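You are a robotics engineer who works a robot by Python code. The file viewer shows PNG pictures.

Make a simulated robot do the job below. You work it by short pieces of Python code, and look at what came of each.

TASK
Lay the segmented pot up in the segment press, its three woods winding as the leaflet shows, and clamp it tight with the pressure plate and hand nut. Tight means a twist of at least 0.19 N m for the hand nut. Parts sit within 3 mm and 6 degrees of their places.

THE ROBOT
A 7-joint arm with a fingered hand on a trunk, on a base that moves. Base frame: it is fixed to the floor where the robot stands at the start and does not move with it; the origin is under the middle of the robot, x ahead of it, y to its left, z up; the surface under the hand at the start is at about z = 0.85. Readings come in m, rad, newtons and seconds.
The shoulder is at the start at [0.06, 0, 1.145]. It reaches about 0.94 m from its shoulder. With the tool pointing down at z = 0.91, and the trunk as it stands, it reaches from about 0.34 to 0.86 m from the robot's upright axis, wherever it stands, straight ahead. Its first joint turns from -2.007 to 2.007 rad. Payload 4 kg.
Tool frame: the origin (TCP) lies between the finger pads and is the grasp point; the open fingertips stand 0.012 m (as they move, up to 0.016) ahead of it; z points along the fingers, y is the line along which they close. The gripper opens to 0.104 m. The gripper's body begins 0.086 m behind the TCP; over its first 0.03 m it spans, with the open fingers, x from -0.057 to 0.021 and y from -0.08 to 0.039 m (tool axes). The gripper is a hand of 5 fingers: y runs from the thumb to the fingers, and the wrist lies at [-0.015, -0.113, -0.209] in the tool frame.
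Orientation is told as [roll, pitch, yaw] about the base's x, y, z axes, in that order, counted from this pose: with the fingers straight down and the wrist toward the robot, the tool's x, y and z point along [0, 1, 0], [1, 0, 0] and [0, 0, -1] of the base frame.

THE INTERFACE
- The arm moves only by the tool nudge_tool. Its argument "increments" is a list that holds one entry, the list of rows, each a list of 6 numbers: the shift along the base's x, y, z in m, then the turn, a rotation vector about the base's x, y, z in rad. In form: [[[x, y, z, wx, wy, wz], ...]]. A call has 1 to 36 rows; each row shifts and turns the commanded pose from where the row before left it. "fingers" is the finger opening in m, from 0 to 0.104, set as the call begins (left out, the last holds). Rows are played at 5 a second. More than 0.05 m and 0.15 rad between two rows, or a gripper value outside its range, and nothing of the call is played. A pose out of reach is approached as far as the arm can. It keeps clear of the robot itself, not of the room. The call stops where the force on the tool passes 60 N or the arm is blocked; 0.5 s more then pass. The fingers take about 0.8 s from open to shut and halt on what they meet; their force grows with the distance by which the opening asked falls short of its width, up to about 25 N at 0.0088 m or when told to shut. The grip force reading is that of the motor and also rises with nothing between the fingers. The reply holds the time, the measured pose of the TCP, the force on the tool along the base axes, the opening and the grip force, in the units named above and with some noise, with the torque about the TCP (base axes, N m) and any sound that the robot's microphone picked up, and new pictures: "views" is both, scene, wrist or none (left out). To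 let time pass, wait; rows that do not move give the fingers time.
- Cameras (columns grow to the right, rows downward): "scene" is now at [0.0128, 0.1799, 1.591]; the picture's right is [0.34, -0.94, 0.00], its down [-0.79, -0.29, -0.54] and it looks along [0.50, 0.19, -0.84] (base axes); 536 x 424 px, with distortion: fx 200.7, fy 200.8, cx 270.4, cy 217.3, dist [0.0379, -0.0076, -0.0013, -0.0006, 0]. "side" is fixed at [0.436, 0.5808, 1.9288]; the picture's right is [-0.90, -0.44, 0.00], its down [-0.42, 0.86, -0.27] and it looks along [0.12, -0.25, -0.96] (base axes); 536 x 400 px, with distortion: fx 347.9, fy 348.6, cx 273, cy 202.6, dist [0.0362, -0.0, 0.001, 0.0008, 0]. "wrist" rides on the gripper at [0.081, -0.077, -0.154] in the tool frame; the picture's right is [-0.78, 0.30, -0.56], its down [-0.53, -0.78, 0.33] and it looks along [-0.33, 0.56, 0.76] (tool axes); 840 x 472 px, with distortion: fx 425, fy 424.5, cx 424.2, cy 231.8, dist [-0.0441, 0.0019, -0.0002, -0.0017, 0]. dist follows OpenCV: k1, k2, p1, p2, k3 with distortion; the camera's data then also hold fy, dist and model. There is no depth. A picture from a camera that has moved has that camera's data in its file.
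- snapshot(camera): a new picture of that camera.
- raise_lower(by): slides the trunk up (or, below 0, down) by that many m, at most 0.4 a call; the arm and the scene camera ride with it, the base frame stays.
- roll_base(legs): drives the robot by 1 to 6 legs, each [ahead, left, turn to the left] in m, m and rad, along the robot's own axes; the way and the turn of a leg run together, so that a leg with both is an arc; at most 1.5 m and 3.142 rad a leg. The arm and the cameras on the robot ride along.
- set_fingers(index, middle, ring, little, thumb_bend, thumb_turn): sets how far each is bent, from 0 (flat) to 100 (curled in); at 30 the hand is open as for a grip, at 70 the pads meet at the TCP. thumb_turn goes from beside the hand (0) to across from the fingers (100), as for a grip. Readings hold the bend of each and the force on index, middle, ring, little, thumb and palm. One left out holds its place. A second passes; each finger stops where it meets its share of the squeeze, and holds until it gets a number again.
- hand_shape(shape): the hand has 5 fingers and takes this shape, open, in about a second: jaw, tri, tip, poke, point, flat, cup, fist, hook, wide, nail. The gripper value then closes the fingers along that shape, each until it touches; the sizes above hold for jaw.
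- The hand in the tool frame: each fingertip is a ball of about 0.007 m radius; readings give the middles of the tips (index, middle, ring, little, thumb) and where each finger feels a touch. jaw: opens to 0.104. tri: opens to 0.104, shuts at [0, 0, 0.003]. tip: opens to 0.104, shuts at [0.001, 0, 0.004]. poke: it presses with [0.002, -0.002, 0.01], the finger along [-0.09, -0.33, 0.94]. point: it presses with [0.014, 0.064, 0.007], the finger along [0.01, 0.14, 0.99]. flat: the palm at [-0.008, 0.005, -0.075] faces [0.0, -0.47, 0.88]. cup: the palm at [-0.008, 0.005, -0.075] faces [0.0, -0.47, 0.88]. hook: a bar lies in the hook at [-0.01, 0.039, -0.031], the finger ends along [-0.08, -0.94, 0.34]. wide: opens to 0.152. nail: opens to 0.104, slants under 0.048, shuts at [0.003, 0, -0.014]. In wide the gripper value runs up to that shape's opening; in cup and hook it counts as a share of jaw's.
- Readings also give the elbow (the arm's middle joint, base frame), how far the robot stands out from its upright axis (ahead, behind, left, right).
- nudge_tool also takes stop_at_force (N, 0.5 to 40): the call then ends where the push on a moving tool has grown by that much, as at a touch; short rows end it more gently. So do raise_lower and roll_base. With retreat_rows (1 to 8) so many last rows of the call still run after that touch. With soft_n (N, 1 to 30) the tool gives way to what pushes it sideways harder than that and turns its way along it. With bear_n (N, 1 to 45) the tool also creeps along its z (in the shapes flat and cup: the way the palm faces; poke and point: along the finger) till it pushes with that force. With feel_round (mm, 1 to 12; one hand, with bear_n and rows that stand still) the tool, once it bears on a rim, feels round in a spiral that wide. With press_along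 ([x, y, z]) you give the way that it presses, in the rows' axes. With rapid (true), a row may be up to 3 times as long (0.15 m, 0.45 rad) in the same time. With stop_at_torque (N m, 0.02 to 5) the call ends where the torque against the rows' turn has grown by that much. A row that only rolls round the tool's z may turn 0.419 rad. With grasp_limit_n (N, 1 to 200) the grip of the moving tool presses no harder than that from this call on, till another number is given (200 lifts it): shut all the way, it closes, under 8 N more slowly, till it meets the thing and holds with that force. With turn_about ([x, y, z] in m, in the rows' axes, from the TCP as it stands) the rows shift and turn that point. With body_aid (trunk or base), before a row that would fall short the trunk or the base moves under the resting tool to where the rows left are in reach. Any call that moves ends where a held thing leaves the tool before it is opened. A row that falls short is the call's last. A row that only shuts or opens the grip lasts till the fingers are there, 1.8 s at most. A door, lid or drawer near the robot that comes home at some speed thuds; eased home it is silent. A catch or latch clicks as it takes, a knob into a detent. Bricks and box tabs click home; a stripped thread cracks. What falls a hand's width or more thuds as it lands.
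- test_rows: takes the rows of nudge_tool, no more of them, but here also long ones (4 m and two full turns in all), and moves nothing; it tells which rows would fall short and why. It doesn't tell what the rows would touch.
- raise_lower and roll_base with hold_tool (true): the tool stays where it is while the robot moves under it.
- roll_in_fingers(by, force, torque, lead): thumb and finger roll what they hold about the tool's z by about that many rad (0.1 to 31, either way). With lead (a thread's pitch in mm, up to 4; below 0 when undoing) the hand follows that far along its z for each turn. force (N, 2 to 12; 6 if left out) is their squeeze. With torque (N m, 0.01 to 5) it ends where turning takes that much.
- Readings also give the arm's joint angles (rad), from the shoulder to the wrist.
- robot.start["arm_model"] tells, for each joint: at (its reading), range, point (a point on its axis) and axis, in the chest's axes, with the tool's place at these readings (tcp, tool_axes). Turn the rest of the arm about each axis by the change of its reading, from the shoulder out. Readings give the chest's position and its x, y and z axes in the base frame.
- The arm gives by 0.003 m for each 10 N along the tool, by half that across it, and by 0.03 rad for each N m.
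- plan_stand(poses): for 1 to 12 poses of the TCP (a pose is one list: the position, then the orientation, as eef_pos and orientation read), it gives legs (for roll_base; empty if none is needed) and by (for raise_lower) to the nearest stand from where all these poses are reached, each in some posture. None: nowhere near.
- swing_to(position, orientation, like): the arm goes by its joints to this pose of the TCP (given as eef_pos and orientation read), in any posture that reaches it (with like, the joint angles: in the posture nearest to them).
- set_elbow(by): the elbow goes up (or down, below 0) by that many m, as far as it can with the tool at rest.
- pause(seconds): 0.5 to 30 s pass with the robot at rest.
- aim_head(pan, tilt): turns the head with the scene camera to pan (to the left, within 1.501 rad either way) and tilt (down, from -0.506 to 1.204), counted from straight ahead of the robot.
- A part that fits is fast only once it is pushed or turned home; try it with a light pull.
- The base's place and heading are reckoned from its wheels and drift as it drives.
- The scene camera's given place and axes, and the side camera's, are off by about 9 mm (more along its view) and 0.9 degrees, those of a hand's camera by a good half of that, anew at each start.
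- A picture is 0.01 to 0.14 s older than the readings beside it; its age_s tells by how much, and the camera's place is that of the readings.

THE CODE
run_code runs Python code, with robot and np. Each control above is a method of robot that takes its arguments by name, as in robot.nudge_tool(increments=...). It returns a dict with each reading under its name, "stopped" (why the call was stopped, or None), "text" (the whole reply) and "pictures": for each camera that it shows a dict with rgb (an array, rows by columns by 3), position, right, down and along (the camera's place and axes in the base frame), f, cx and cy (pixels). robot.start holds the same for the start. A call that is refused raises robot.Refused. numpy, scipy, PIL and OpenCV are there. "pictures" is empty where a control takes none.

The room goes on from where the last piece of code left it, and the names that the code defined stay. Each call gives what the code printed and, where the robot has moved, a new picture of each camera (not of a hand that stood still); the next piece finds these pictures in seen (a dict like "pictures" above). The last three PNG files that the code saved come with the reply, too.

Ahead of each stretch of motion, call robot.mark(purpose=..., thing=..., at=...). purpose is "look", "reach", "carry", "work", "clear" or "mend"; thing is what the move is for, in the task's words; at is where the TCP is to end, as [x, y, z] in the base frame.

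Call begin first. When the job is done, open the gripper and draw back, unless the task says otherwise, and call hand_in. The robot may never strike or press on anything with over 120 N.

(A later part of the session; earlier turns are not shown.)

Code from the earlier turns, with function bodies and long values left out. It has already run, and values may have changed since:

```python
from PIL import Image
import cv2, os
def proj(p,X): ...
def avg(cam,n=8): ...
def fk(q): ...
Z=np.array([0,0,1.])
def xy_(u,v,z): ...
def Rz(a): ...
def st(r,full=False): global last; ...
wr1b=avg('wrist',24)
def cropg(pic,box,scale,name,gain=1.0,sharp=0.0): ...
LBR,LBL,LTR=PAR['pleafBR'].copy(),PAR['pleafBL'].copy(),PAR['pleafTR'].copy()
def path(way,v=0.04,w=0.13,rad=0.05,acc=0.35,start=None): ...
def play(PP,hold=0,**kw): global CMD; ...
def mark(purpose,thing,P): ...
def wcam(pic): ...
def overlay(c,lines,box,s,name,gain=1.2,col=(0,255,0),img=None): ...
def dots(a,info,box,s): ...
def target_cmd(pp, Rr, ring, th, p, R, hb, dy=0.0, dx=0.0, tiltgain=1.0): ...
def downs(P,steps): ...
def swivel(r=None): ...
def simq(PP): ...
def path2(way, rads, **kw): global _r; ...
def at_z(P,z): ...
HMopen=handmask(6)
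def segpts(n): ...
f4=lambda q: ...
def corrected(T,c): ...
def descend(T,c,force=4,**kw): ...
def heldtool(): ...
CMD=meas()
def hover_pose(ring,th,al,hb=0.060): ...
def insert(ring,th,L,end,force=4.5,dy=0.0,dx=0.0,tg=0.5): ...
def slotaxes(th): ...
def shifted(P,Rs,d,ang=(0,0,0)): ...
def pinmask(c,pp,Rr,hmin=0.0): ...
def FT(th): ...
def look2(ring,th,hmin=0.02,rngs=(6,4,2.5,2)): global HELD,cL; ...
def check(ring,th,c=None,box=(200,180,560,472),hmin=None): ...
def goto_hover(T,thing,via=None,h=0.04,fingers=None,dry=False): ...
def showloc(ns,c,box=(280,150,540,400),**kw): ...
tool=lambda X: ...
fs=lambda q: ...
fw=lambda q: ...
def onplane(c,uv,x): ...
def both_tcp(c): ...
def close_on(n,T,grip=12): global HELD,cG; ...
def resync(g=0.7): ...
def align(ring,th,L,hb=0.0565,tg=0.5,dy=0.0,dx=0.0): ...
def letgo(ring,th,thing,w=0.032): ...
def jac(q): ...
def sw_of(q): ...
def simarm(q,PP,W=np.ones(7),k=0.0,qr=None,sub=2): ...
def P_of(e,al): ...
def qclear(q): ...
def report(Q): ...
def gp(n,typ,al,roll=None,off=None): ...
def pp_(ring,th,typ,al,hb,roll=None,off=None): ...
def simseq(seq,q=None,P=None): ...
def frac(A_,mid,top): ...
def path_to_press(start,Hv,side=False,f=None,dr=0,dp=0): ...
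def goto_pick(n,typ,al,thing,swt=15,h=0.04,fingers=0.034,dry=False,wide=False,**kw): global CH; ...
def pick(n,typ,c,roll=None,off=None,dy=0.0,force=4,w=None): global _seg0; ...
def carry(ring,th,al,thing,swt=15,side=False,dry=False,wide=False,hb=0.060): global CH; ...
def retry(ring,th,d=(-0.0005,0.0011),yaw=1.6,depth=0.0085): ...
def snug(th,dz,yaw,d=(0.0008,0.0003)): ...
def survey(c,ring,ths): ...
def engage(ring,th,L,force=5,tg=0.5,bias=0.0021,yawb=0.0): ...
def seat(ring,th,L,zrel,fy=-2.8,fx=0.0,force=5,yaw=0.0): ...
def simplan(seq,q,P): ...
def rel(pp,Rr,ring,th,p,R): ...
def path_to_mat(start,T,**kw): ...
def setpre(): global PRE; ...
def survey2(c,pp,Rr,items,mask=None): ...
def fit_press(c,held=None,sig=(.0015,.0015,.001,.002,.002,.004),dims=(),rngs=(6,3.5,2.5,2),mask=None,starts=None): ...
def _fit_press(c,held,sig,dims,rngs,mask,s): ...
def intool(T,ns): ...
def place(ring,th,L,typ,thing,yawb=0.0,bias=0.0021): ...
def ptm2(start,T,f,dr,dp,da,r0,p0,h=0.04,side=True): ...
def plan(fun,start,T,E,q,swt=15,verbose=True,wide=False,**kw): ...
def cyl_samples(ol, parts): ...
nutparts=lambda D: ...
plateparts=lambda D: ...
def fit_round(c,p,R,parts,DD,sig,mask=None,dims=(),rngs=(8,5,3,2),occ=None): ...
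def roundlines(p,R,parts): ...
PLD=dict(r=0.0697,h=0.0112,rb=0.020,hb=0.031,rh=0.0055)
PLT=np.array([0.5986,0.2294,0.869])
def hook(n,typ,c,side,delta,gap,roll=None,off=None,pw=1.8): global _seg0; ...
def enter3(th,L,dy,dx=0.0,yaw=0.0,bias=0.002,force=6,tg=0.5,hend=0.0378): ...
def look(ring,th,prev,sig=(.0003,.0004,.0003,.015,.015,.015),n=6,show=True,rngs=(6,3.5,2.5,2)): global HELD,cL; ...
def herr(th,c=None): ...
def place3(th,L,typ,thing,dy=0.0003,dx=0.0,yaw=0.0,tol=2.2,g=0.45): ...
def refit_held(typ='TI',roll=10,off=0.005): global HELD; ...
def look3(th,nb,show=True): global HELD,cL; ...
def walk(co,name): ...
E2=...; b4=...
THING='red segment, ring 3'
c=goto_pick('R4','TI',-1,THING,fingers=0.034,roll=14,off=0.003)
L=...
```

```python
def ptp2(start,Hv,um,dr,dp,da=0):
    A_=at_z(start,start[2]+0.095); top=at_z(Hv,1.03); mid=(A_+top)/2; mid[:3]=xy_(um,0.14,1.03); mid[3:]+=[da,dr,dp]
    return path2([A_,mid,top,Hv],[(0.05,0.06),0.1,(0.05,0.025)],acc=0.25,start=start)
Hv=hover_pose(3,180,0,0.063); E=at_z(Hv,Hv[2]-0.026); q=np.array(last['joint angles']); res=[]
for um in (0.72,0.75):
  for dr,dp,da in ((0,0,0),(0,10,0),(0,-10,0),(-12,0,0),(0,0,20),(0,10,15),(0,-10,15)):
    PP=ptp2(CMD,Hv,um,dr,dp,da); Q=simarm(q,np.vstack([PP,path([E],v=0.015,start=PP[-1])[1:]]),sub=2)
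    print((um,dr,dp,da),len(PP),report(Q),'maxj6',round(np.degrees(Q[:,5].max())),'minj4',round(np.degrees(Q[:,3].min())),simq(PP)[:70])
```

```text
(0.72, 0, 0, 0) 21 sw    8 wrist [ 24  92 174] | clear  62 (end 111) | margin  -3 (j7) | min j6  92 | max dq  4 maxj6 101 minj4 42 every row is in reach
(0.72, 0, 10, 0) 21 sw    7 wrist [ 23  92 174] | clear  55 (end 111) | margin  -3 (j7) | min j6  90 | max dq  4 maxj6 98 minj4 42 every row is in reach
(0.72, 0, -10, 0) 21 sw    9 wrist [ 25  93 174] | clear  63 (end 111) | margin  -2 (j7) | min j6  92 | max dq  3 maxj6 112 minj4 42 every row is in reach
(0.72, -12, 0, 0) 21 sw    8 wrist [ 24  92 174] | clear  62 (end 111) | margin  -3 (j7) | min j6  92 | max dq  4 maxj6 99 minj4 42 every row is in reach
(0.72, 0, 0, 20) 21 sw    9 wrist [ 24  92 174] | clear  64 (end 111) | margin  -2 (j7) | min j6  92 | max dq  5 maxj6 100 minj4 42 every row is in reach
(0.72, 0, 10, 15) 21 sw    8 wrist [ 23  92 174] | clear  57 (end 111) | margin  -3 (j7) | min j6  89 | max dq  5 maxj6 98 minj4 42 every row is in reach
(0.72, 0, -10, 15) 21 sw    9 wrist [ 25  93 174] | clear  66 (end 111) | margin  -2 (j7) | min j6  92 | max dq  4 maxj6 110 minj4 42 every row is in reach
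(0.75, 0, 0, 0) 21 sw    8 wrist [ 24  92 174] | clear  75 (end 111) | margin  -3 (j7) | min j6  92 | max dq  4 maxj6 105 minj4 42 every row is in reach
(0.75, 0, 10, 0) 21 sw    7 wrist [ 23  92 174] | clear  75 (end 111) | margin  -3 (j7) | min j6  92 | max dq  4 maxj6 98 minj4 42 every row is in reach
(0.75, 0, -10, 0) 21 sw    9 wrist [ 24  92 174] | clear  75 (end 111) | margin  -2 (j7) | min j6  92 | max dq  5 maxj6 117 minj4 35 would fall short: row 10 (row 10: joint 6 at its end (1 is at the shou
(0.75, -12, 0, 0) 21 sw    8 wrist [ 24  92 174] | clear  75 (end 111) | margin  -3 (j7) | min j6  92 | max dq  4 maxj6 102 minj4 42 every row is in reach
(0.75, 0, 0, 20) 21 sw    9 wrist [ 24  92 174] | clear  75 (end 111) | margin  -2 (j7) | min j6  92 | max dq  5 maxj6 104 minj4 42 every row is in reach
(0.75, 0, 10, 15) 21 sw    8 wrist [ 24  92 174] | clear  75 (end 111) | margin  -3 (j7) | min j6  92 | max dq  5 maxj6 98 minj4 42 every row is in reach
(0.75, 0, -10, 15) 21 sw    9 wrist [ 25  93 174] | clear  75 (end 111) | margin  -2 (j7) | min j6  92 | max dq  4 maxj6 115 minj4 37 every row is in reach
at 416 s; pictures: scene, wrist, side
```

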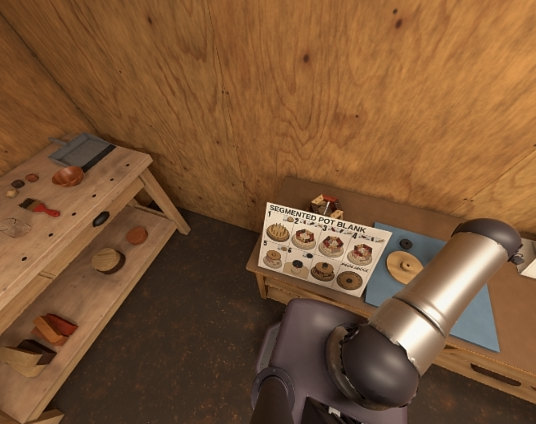

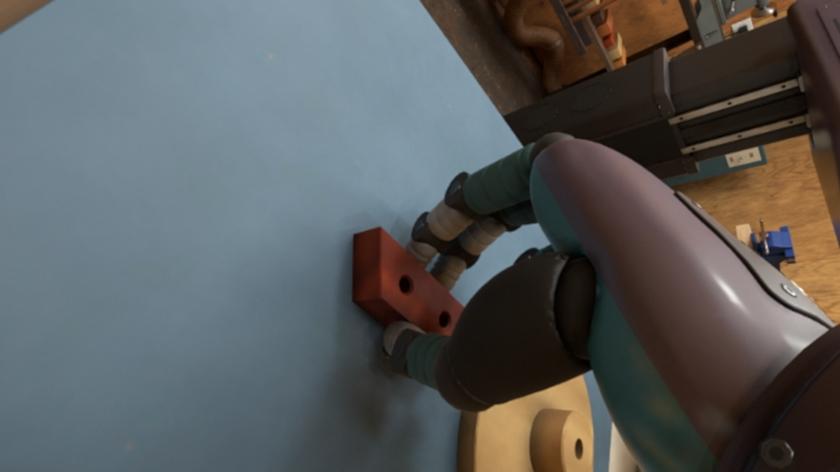

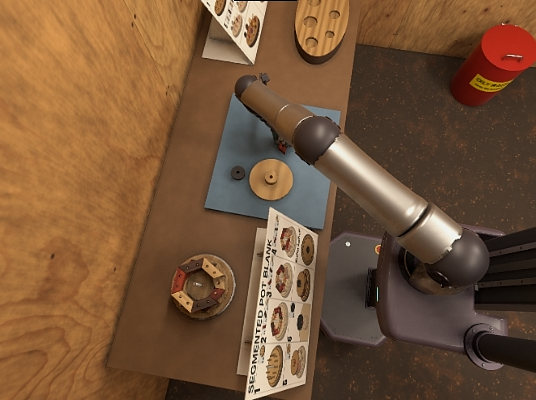

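```python
PP=ptp2(CMD,Hv,0.745,0,0); mark('carry',THING,E); r=play(PP); print(r['finger forces'],swivel())
L=look3(180,[240,300])
```

```text
t 420.9 stop None pos [0.5854, 0.6, 0.966] ori [ -14.2   -0.6 -162.5] F [-0.2, -0.6, 0.0] T [0.01, -0.01, 0.0] w 0.0212 gf 12.2
   err [-1.   0.9 -0.1  0.2 -0.2  0. ] q [-17  70 -15  56  28  95 172] arm-leaflet 0.141 chest z 1.2446
[4.5, 6.0, 0.0, 0.1, 10.5, 0.0] 13.846523790046696
held 93 95 (array([-3. , -0.2, -2.6]), array([ 178.1,  -13.8, -178.7]))
  press [-1.11 -0.31  0.39 -0.18 -0.05 -0.1 ] 215 338 off [-0.1  -0.31 61.06] [-0.91 -0.56  0.98]
  press [-0.64 -0.7   1.76 -0.15 -0.12  0.08] 210 336 off [ 0.57  0.02 59.76] [-0.83 -0.55  0.79]
  press [-0.91 -0.48  1.01 -0.16 -0.08  0.03] 214 338 off [ 0.23 -0.17 60.48] [-0.87 -0.55  0.85]
  nb 240 [array([ 0.61, -0.11, 35.42]), array([-0.08,  0.75,  0.09])] 122 142
  nb 300 [array([ 0.08, -0.33, 34.96]), array([ 1.01, -0.53,  0.28])] 57 78
at 421 s; pictures: scene, wrist, side, a.png, b.png
```

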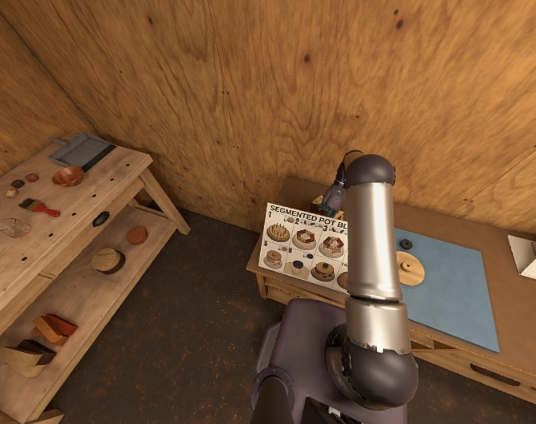

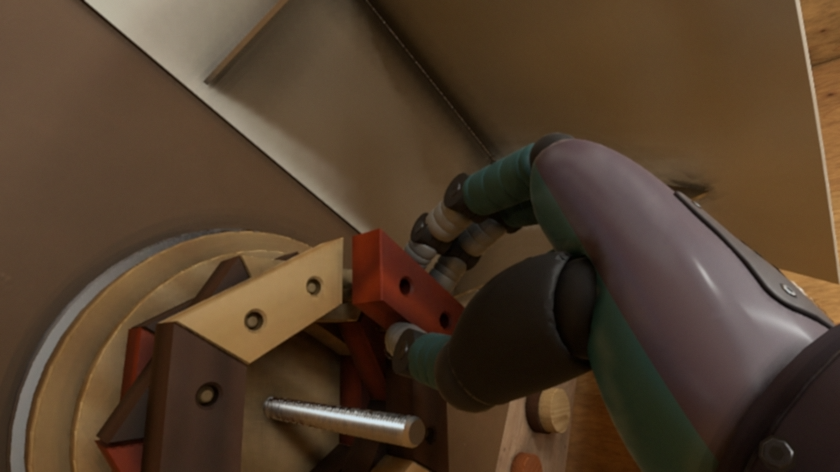

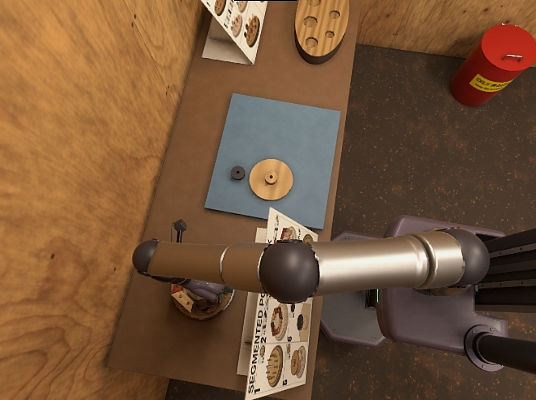

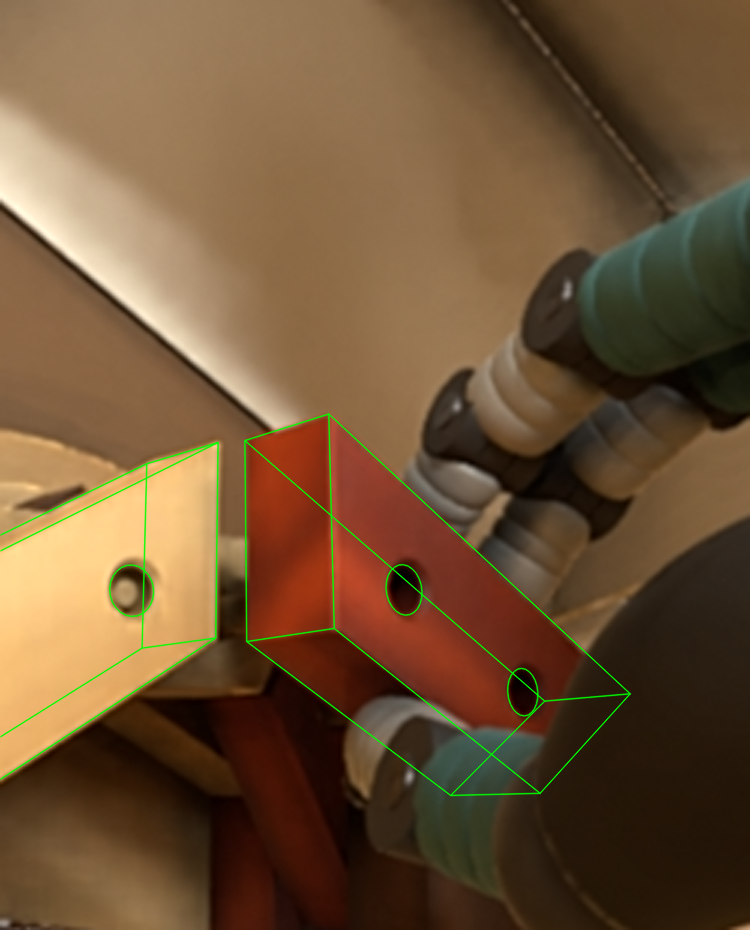

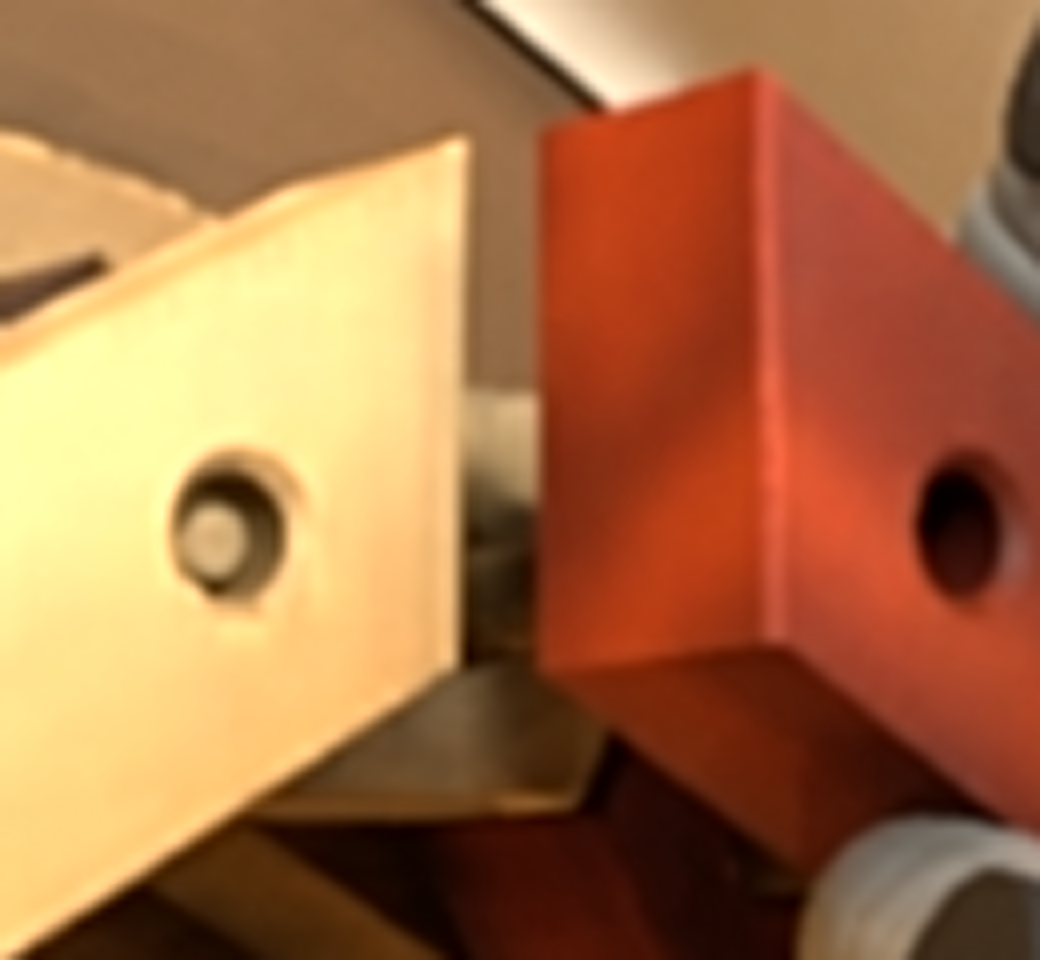

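```python
e=herr(180)*0.45; Rs=slotaxes(180)
T1=target_cmd(L[0],L[1],3,180,L[2],L[3],0.0578,tiltgain=0.6,dy=0.0012+e[1],dx=0.0005+e[0]); T1[3]+=0.3; print(np.round((T1-CMD)*[1e3,1e3,1e3,1,1,1],1))
PP=[CMD,T1]; h=57.8
for s in [1.5]*6+[2.5]*4+[1.2]:
    h-=s; PP.append(PP[-1]+np.r_[Rs@[0,-0.00025 if 48.5<h<52 else 0,-s*1e-3],0,0,0])
r=play(np.array(PP),stop_at_force=6,hold=1); print(FT(180),r['finger forces'])
L=look3(180,[240])
```

```text
play [ 0.2  0.8 -0.6]
[-1.7 -0.  -2.7 -0.7 -0.3 -0.5]
t 423.7 stop None pos [0.5847, 0.5992, 0.9435] ori [ -14.    -1.1 -162.9] F [0.9, 1.9, 0.9] T [0.02, -0.01, -0.01] w 0.0206 gf 11.7
   err [-0.7 -0.1  0.2  0.3 -0.1 -0. ] q [-16  72 -15  55  29  94 172] arm-leaflet 0.126 chest z 1.2446
(array([ 1.6, -1.4,  0.9]), array([-0.01, -0.02, -0.01])) [4.3, 5.0, 0.0, 0.0, 10.5, 0.1]
held 70 82 (array([-3. , -0.4, -2.6]), array([ 177.8,  -13.3, -178.1]))
  press [-1.22 -1.43  0.74 -0.18 -0.03 -0.05] 190 297 off [-0.62  0.07 40.63] [-0.62 -0.85 -0.2 ]
  press [-1.04 -1.66  1.78 -0.12 -0.08 -0.03] 193 301 off [-0.33  0.19 39.66] [-0.56 -0.81 -0.22]
  press [-1.13 -1.55  1.27 -0.17 -0.06 -0.05] 202 299 off [-0.48  0.12 40.13] [-0.59 -0.85 -0.2 ]
  nb 240 [array([ 0.19,  0.07, 36.22]), array([0.05, 1.12, 0.21])] 95 112
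at 424 s; pictures: scene, wrist, side, a.png, b.png
```

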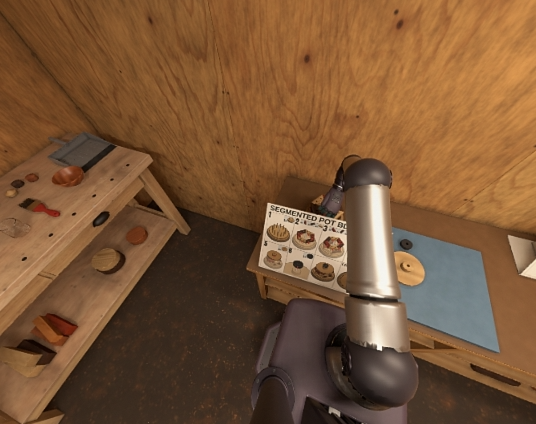

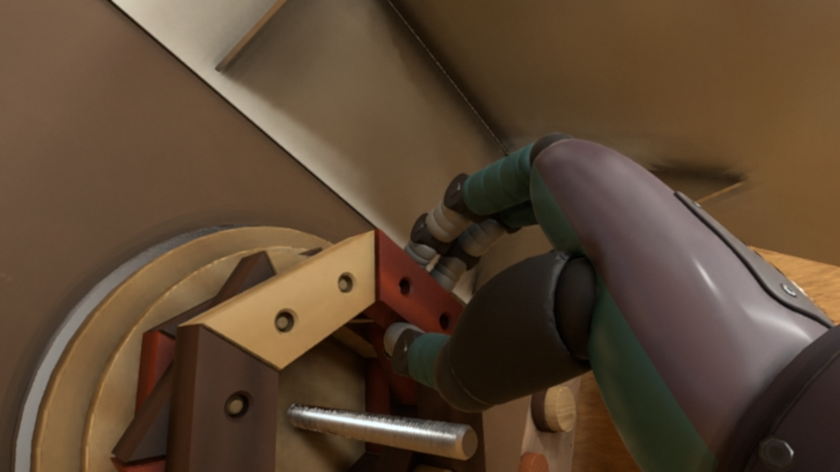

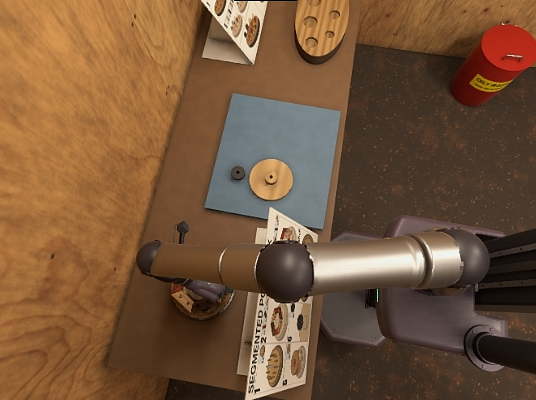

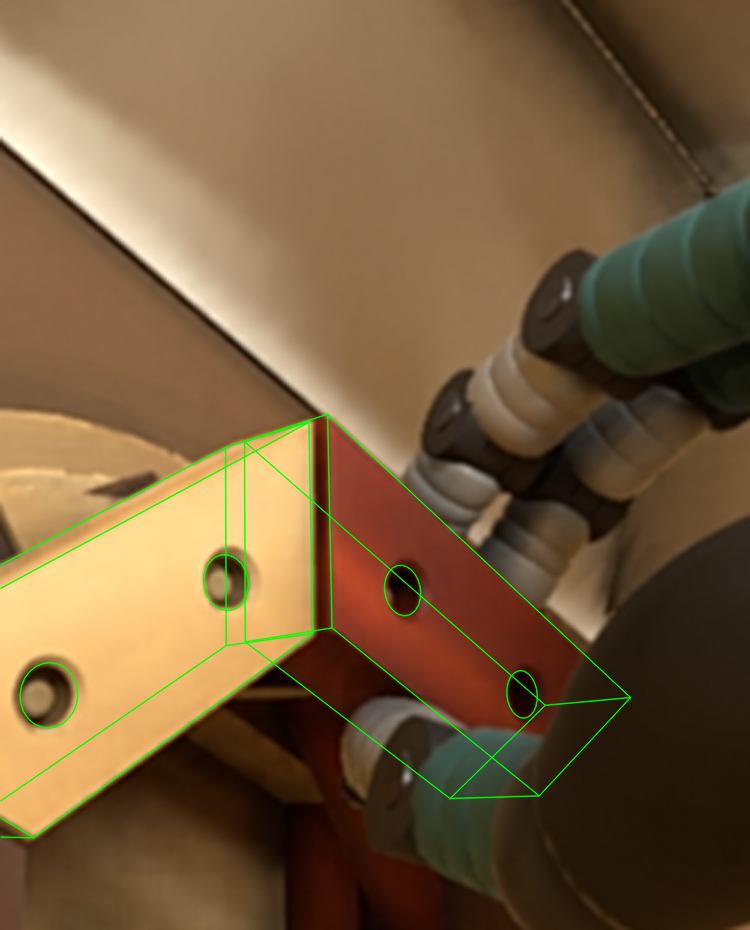

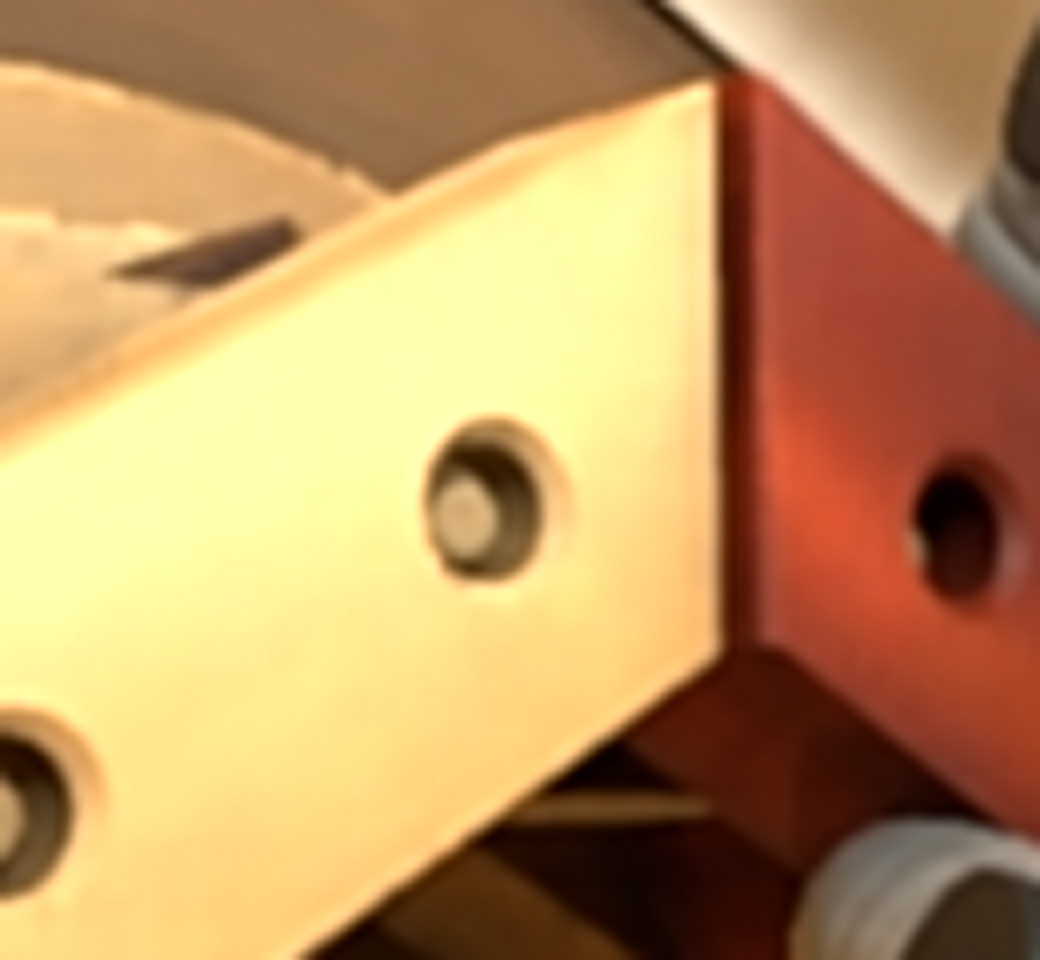

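```python
r=play(np.array(downs(CMD,[0.0016,0.0014])),stop_at_force=5); print(FT(180))
letgo(3,180,THING,0.033)
cTop=wcam(avg('wrist',10))
Image.fromarray(cropg(cTop,(80,200,520,472),2,None,1.8,0.3)).save('b.png')
```

```text
t 424.4 stop None pos [0.5858, 0.6009, 0.942] ori [ -14.    -1.1 -162.9] F [0.1, 2.7, 1.6] T [0.02, 0.03, -0.02] w 0.0206 gf 12.1
   err [ 0.4  1.6  1.7  0.3 -0.1 -0. ] q [-16  73 -15  54  29  94 172] arm-leaflet 0.126 chest z 1.2446
(array([ 2.6, -0.8,  1.6]), array([ 0.02, -0.03, -0.02]))
t 426.1 stop None pos [0.5849, 0.5986, 0.9412] ori [ -14.    -1.3 -162.9] F [-0.4, 0.7, -0.7] T [0.03, 0.02, -0.01] w 0.0332 gf 0.1
   err [-0.5 -0.7  0.9  0.3 -0.1 -0.1] q [-16  73 -15  54  29  94 172] arm-leaflet 0.125 chest z 1.2446
    [0.0, 0.1, 0.0, 0.0, 0.0, 0.0] [0.6 0.  0.5]
seat [-0.32  0.37 -0.34] [-0.02 -0.14 -0.21] 16 / 20
at 426 s; pictures: scene, wrist, side, a.png, b.png
```

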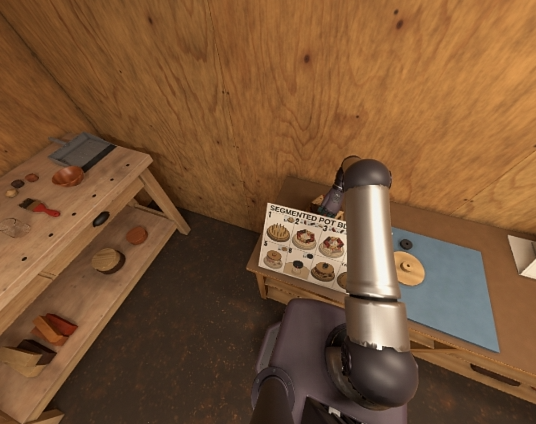

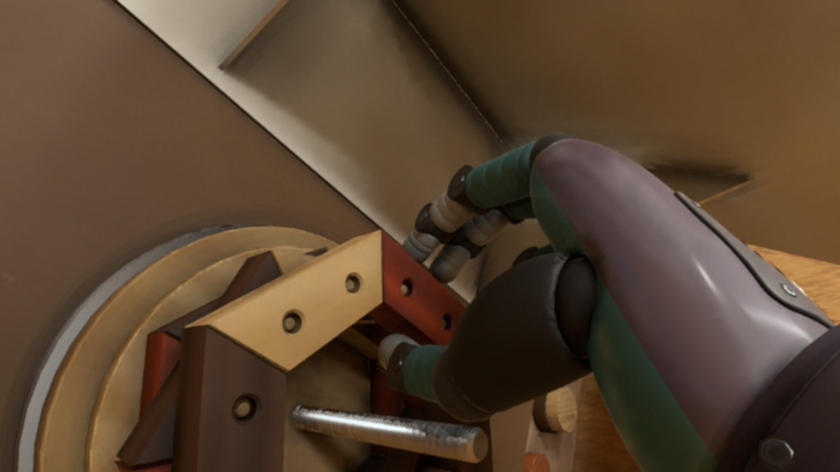

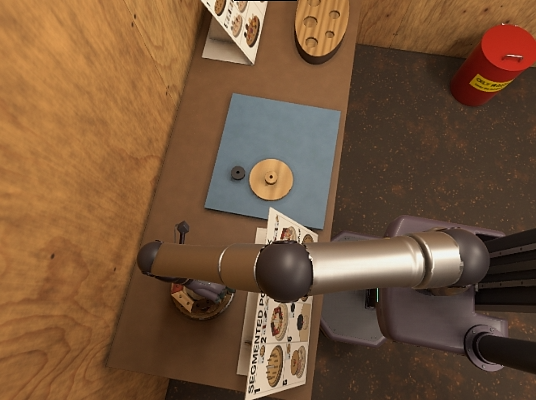

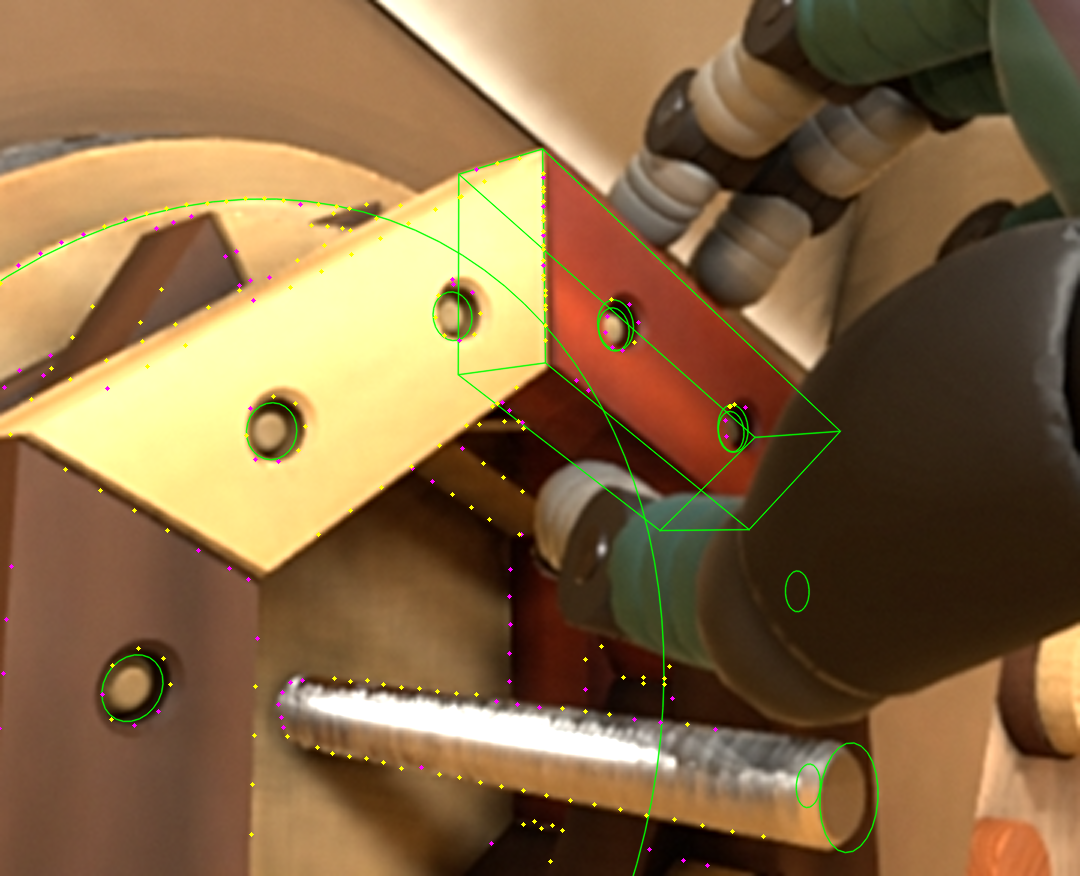

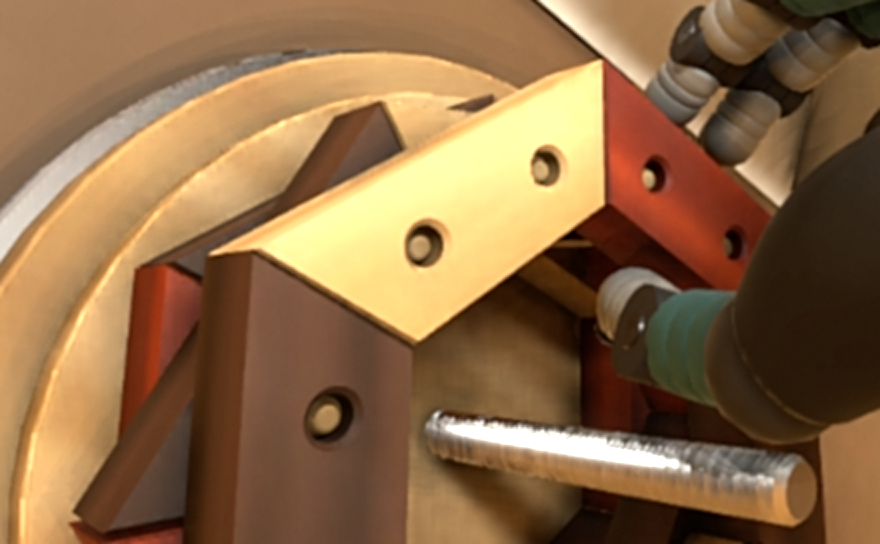

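```python
sc=avg('scene',12); Image.fromarray(cropg(sc,(250,195,400,305),8,None,1.0,0.6)).save('a.png')
Image.fromarray(cropg(cTop,(280,390,500,472),6,None,1.3,0.5)).save('b.png')
pp,Rr,Dp,ip=fit_press(cTop,None,sig=(.003,.003,.0006,.002,.002,.003),mask=HMopen)
from scipy.ndimage import map_coordinates,gaussian_filter1d
hs=np.arange(0.045,0.097,0.00005); dd=(cTop['position']-pp)*[1,1,0]; dd/=np.linalg.norm(dd); pw=0
for ang in np.radians(np.arange(-70,71,10)):
    X_=pp+np.outer(hs,Z)+0.005*(Rz(ang)@dd); uv=proj(cTop,X_); g=map_coordinates(np.asarray(cTop['rgb'],float).mean(2),[uv[:,1],uv[:,0]],order=3); g=g-gaussian_filter1d(g,40)
    pw=pw+np.abs(np.fft.rfft(g*np.hanning(len(g)),16384))**2
f=np.fft.rfftfreq(16384,0.05); ii=[i for i in range(1,len(f)-1) if pw[i]>pw[i-1] and pw[i]>pw[i+1] and 0.15<f[i]<2]; ii=sorted(ii,key=lambda i:-pw[i])[:6]; print([(round(1/f[i],2),int(pw[i]/1e3)) for i in ii])
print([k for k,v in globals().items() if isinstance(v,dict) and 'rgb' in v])
```

```text
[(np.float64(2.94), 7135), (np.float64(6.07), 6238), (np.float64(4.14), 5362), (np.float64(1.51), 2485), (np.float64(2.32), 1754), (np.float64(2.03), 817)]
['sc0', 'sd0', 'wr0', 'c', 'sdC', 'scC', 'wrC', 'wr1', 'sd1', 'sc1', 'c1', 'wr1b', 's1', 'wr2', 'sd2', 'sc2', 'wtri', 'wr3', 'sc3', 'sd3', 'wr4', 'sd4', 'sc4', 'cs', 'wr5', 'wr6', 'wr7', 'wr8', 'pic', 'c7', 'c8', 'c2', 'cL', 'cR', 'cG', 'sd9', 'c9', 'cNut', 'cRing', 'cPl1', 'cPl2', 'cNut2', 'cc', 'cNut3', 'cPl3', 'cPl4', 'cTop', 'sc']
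at 426 s; pictures: a.png, b.png
```

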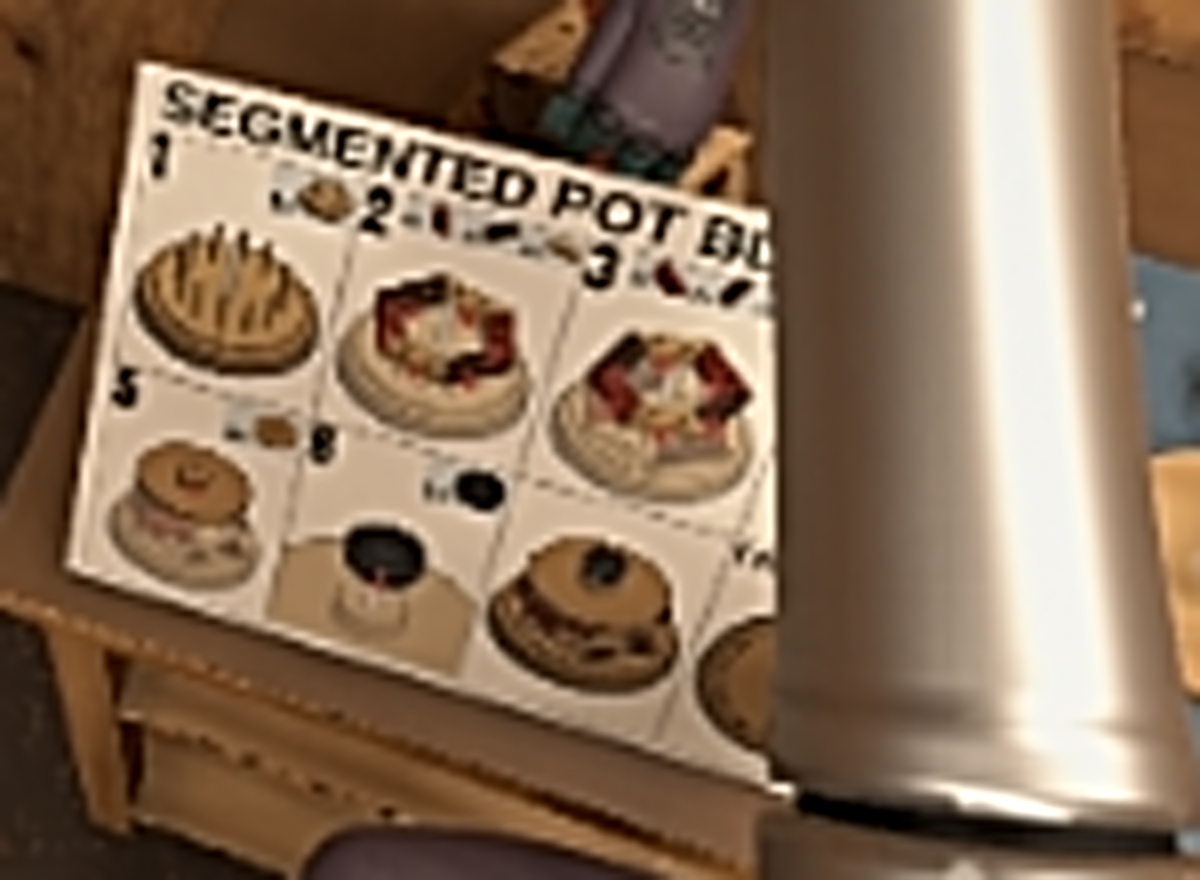

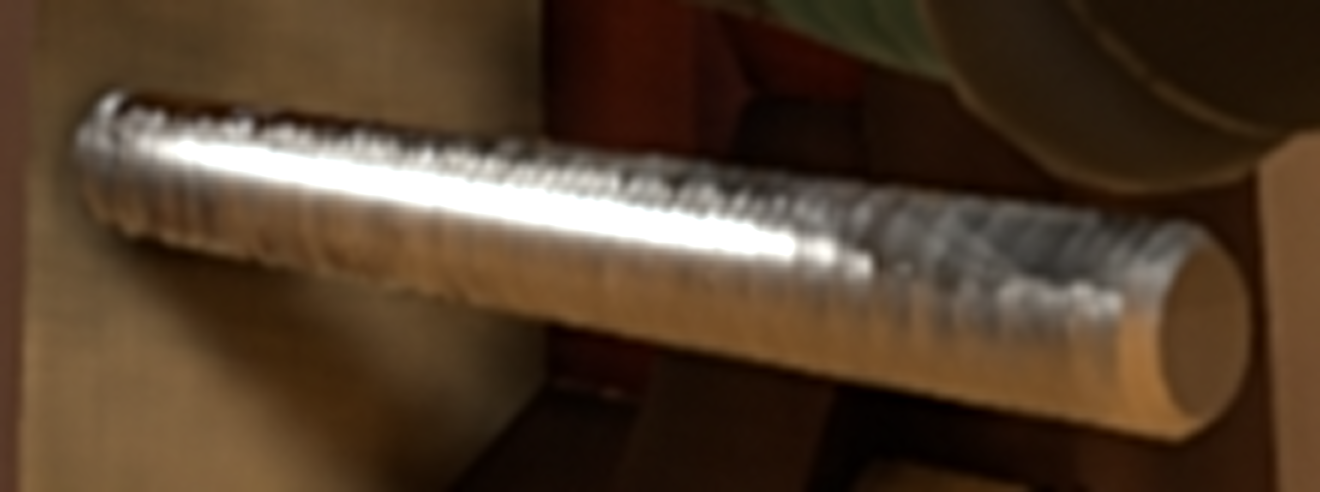

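```python
ims=[cv2.resize(np.clip(np.asarray(globals()[k]['rgb']),0,255).astype(np.uint8),(420,236)) for k in ['wr0','wrC','wr1','wr1b','wr2','wr3','wr4','wr5','wr6']]
Image.fromarray(np.vstack([np.hstack(ims[i:i+3]) for i in (0,3,6)])).save('a.png')
```

```text
at 426 s; pictures: a.png
```

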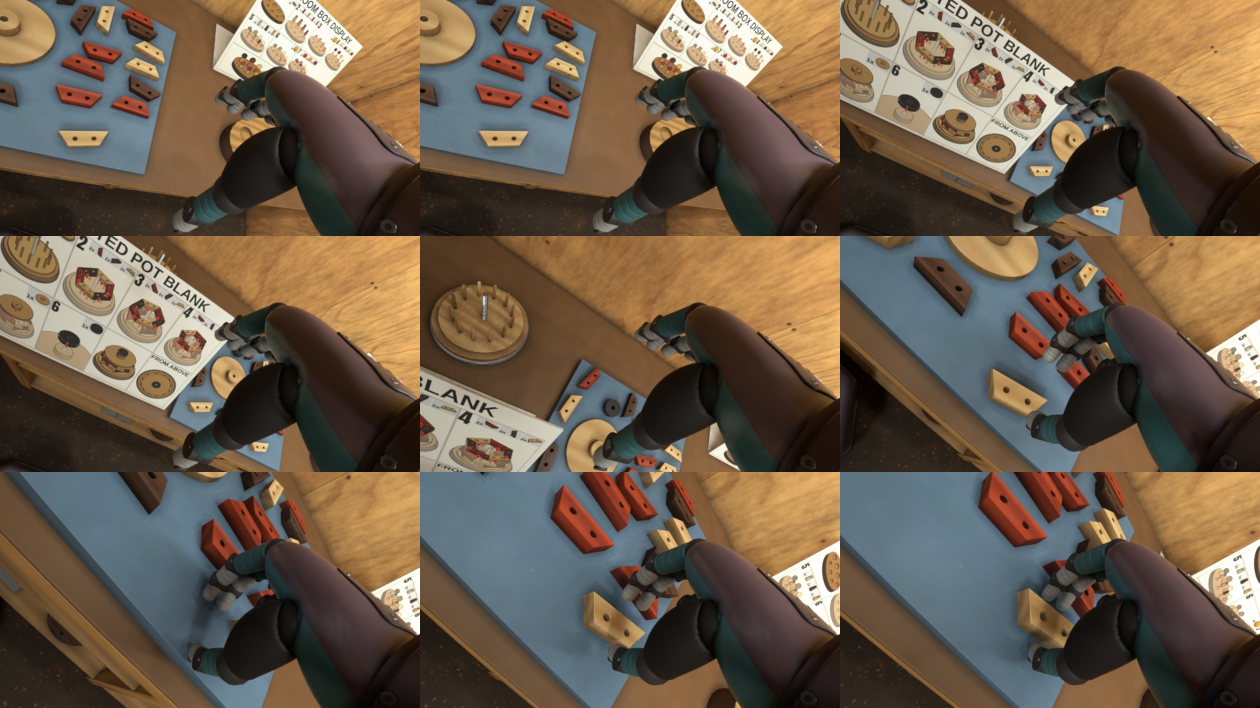

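```python
src=wr1b; cc_=wcam(src) if 'position' in src else src
ex=(LBR-LBL); ey=(LTR-LBR); W_,H_=1400,960
S_,T_=np.meshgrid(np.linspace(0,1,W_),np.linspace(1,0,H_)); X_=LBL+S_[...,None]*ex+T_[...,None]*ey
uv=proj(cc_,X_.reshape(-1,3)).reshape(H_,W_,2).astype(np.float32)
im=cv2.remap(np.asarray(src['rgb'],np.float32),uv[...,0],uv[...,1],cv2.INTER_CUBIC); im=im+0.8*(im-cv2.GaussianBlur(im,(0,0),3))
Image.fromarray(np.clip(im*1.15,0,255).astype(np.uint8)).save('a.png')
```

```text
at 426 s; pictures: a.png
```

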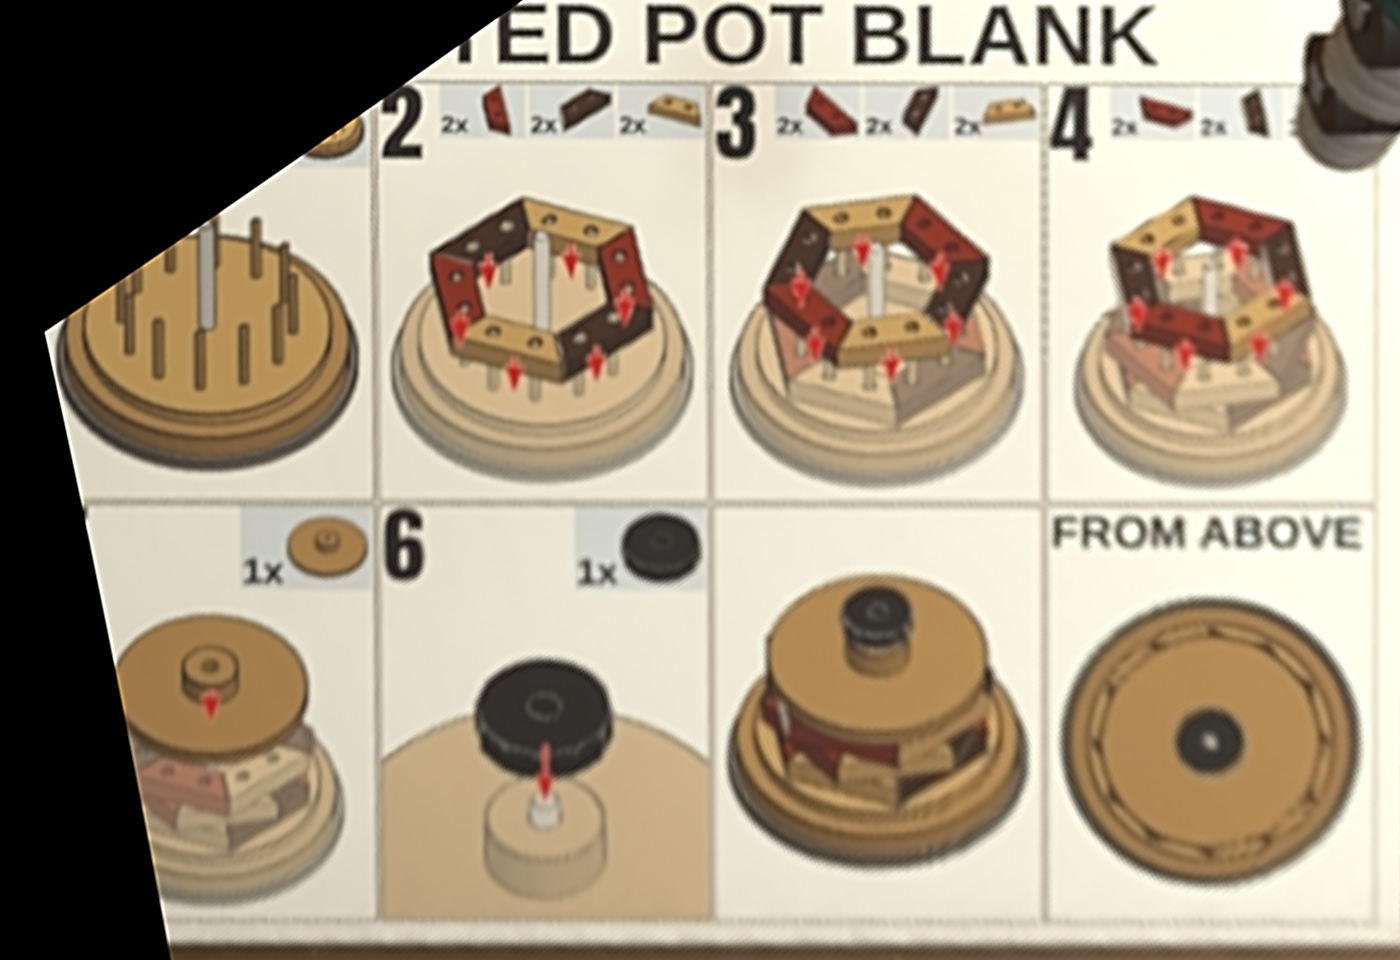

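```python
resync(); CH=np.array(last['chest position']); q=np.array(last['joint angles'])
TP=np.r_[PLT[:2],0.8945,30,0,0.]; Hd=at_z(TP,0.935)
A_=at_z(CMD,1.025); top=at_z(Hd,0.985); mid=(A_+top)/2; mid[:3]=xy_(0.745,0.17,1.025)
PP=path2([A_,mid,top,Hd],[(0.035,0.06),0.1,(0.05,0.035)],acc=0.25,start=CMD)
Q=simarm(q,np.vstack([PP,path([TP],v=0.015,start=PP[-1])[1:]]),sub=3); s=simq(PP); print(len(PP),report(Q),s)
if s.startswith('every') and min(qclear(x) for x in Q)>0.03:
    THING='pressure plate'; mark('reach',THING,TP); r=play(PP)
    c=wcam(avg('wrist',6))
    p,R,D,i=fit_round(c,PLT,np.eye(3),plateparts,PLD,[.003,.003,.0005,.003,.003],HMopen); print(np.round(p,4),i['good'],i['n'])
    box=(120,100,560,472); Image.fromarray(dots(overlay(c,roundlines(p,R,plateparts(D)),box,2,None,1.2),i,box,2)).save('a.png')
```

```text
17 sw   26 wrist [ -1  61 134] | clear  64 (end  64) | margin  -1 (j7) | min j6  60 | max dq  8 every row is in reach
t 429.9 stop None pos [0.5982, 0.2288, 0.9341] ori [   0.     0.  -134.2] F [-0.8, -0.4, -0.6] T [-0.03, -0.01, 0.0] w 0.0332 gf 0.0
   err [-0.4 -0.6 -0.9  0.3  0.   0. ] q [ -3  64 -31  83   1  63 131] arm-leaflet 0.084 chest z 1.2432
[0.5976 0.2275 0.8691] 158 207
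at 430 s; pictures: scene, wrist, side, a.png
```

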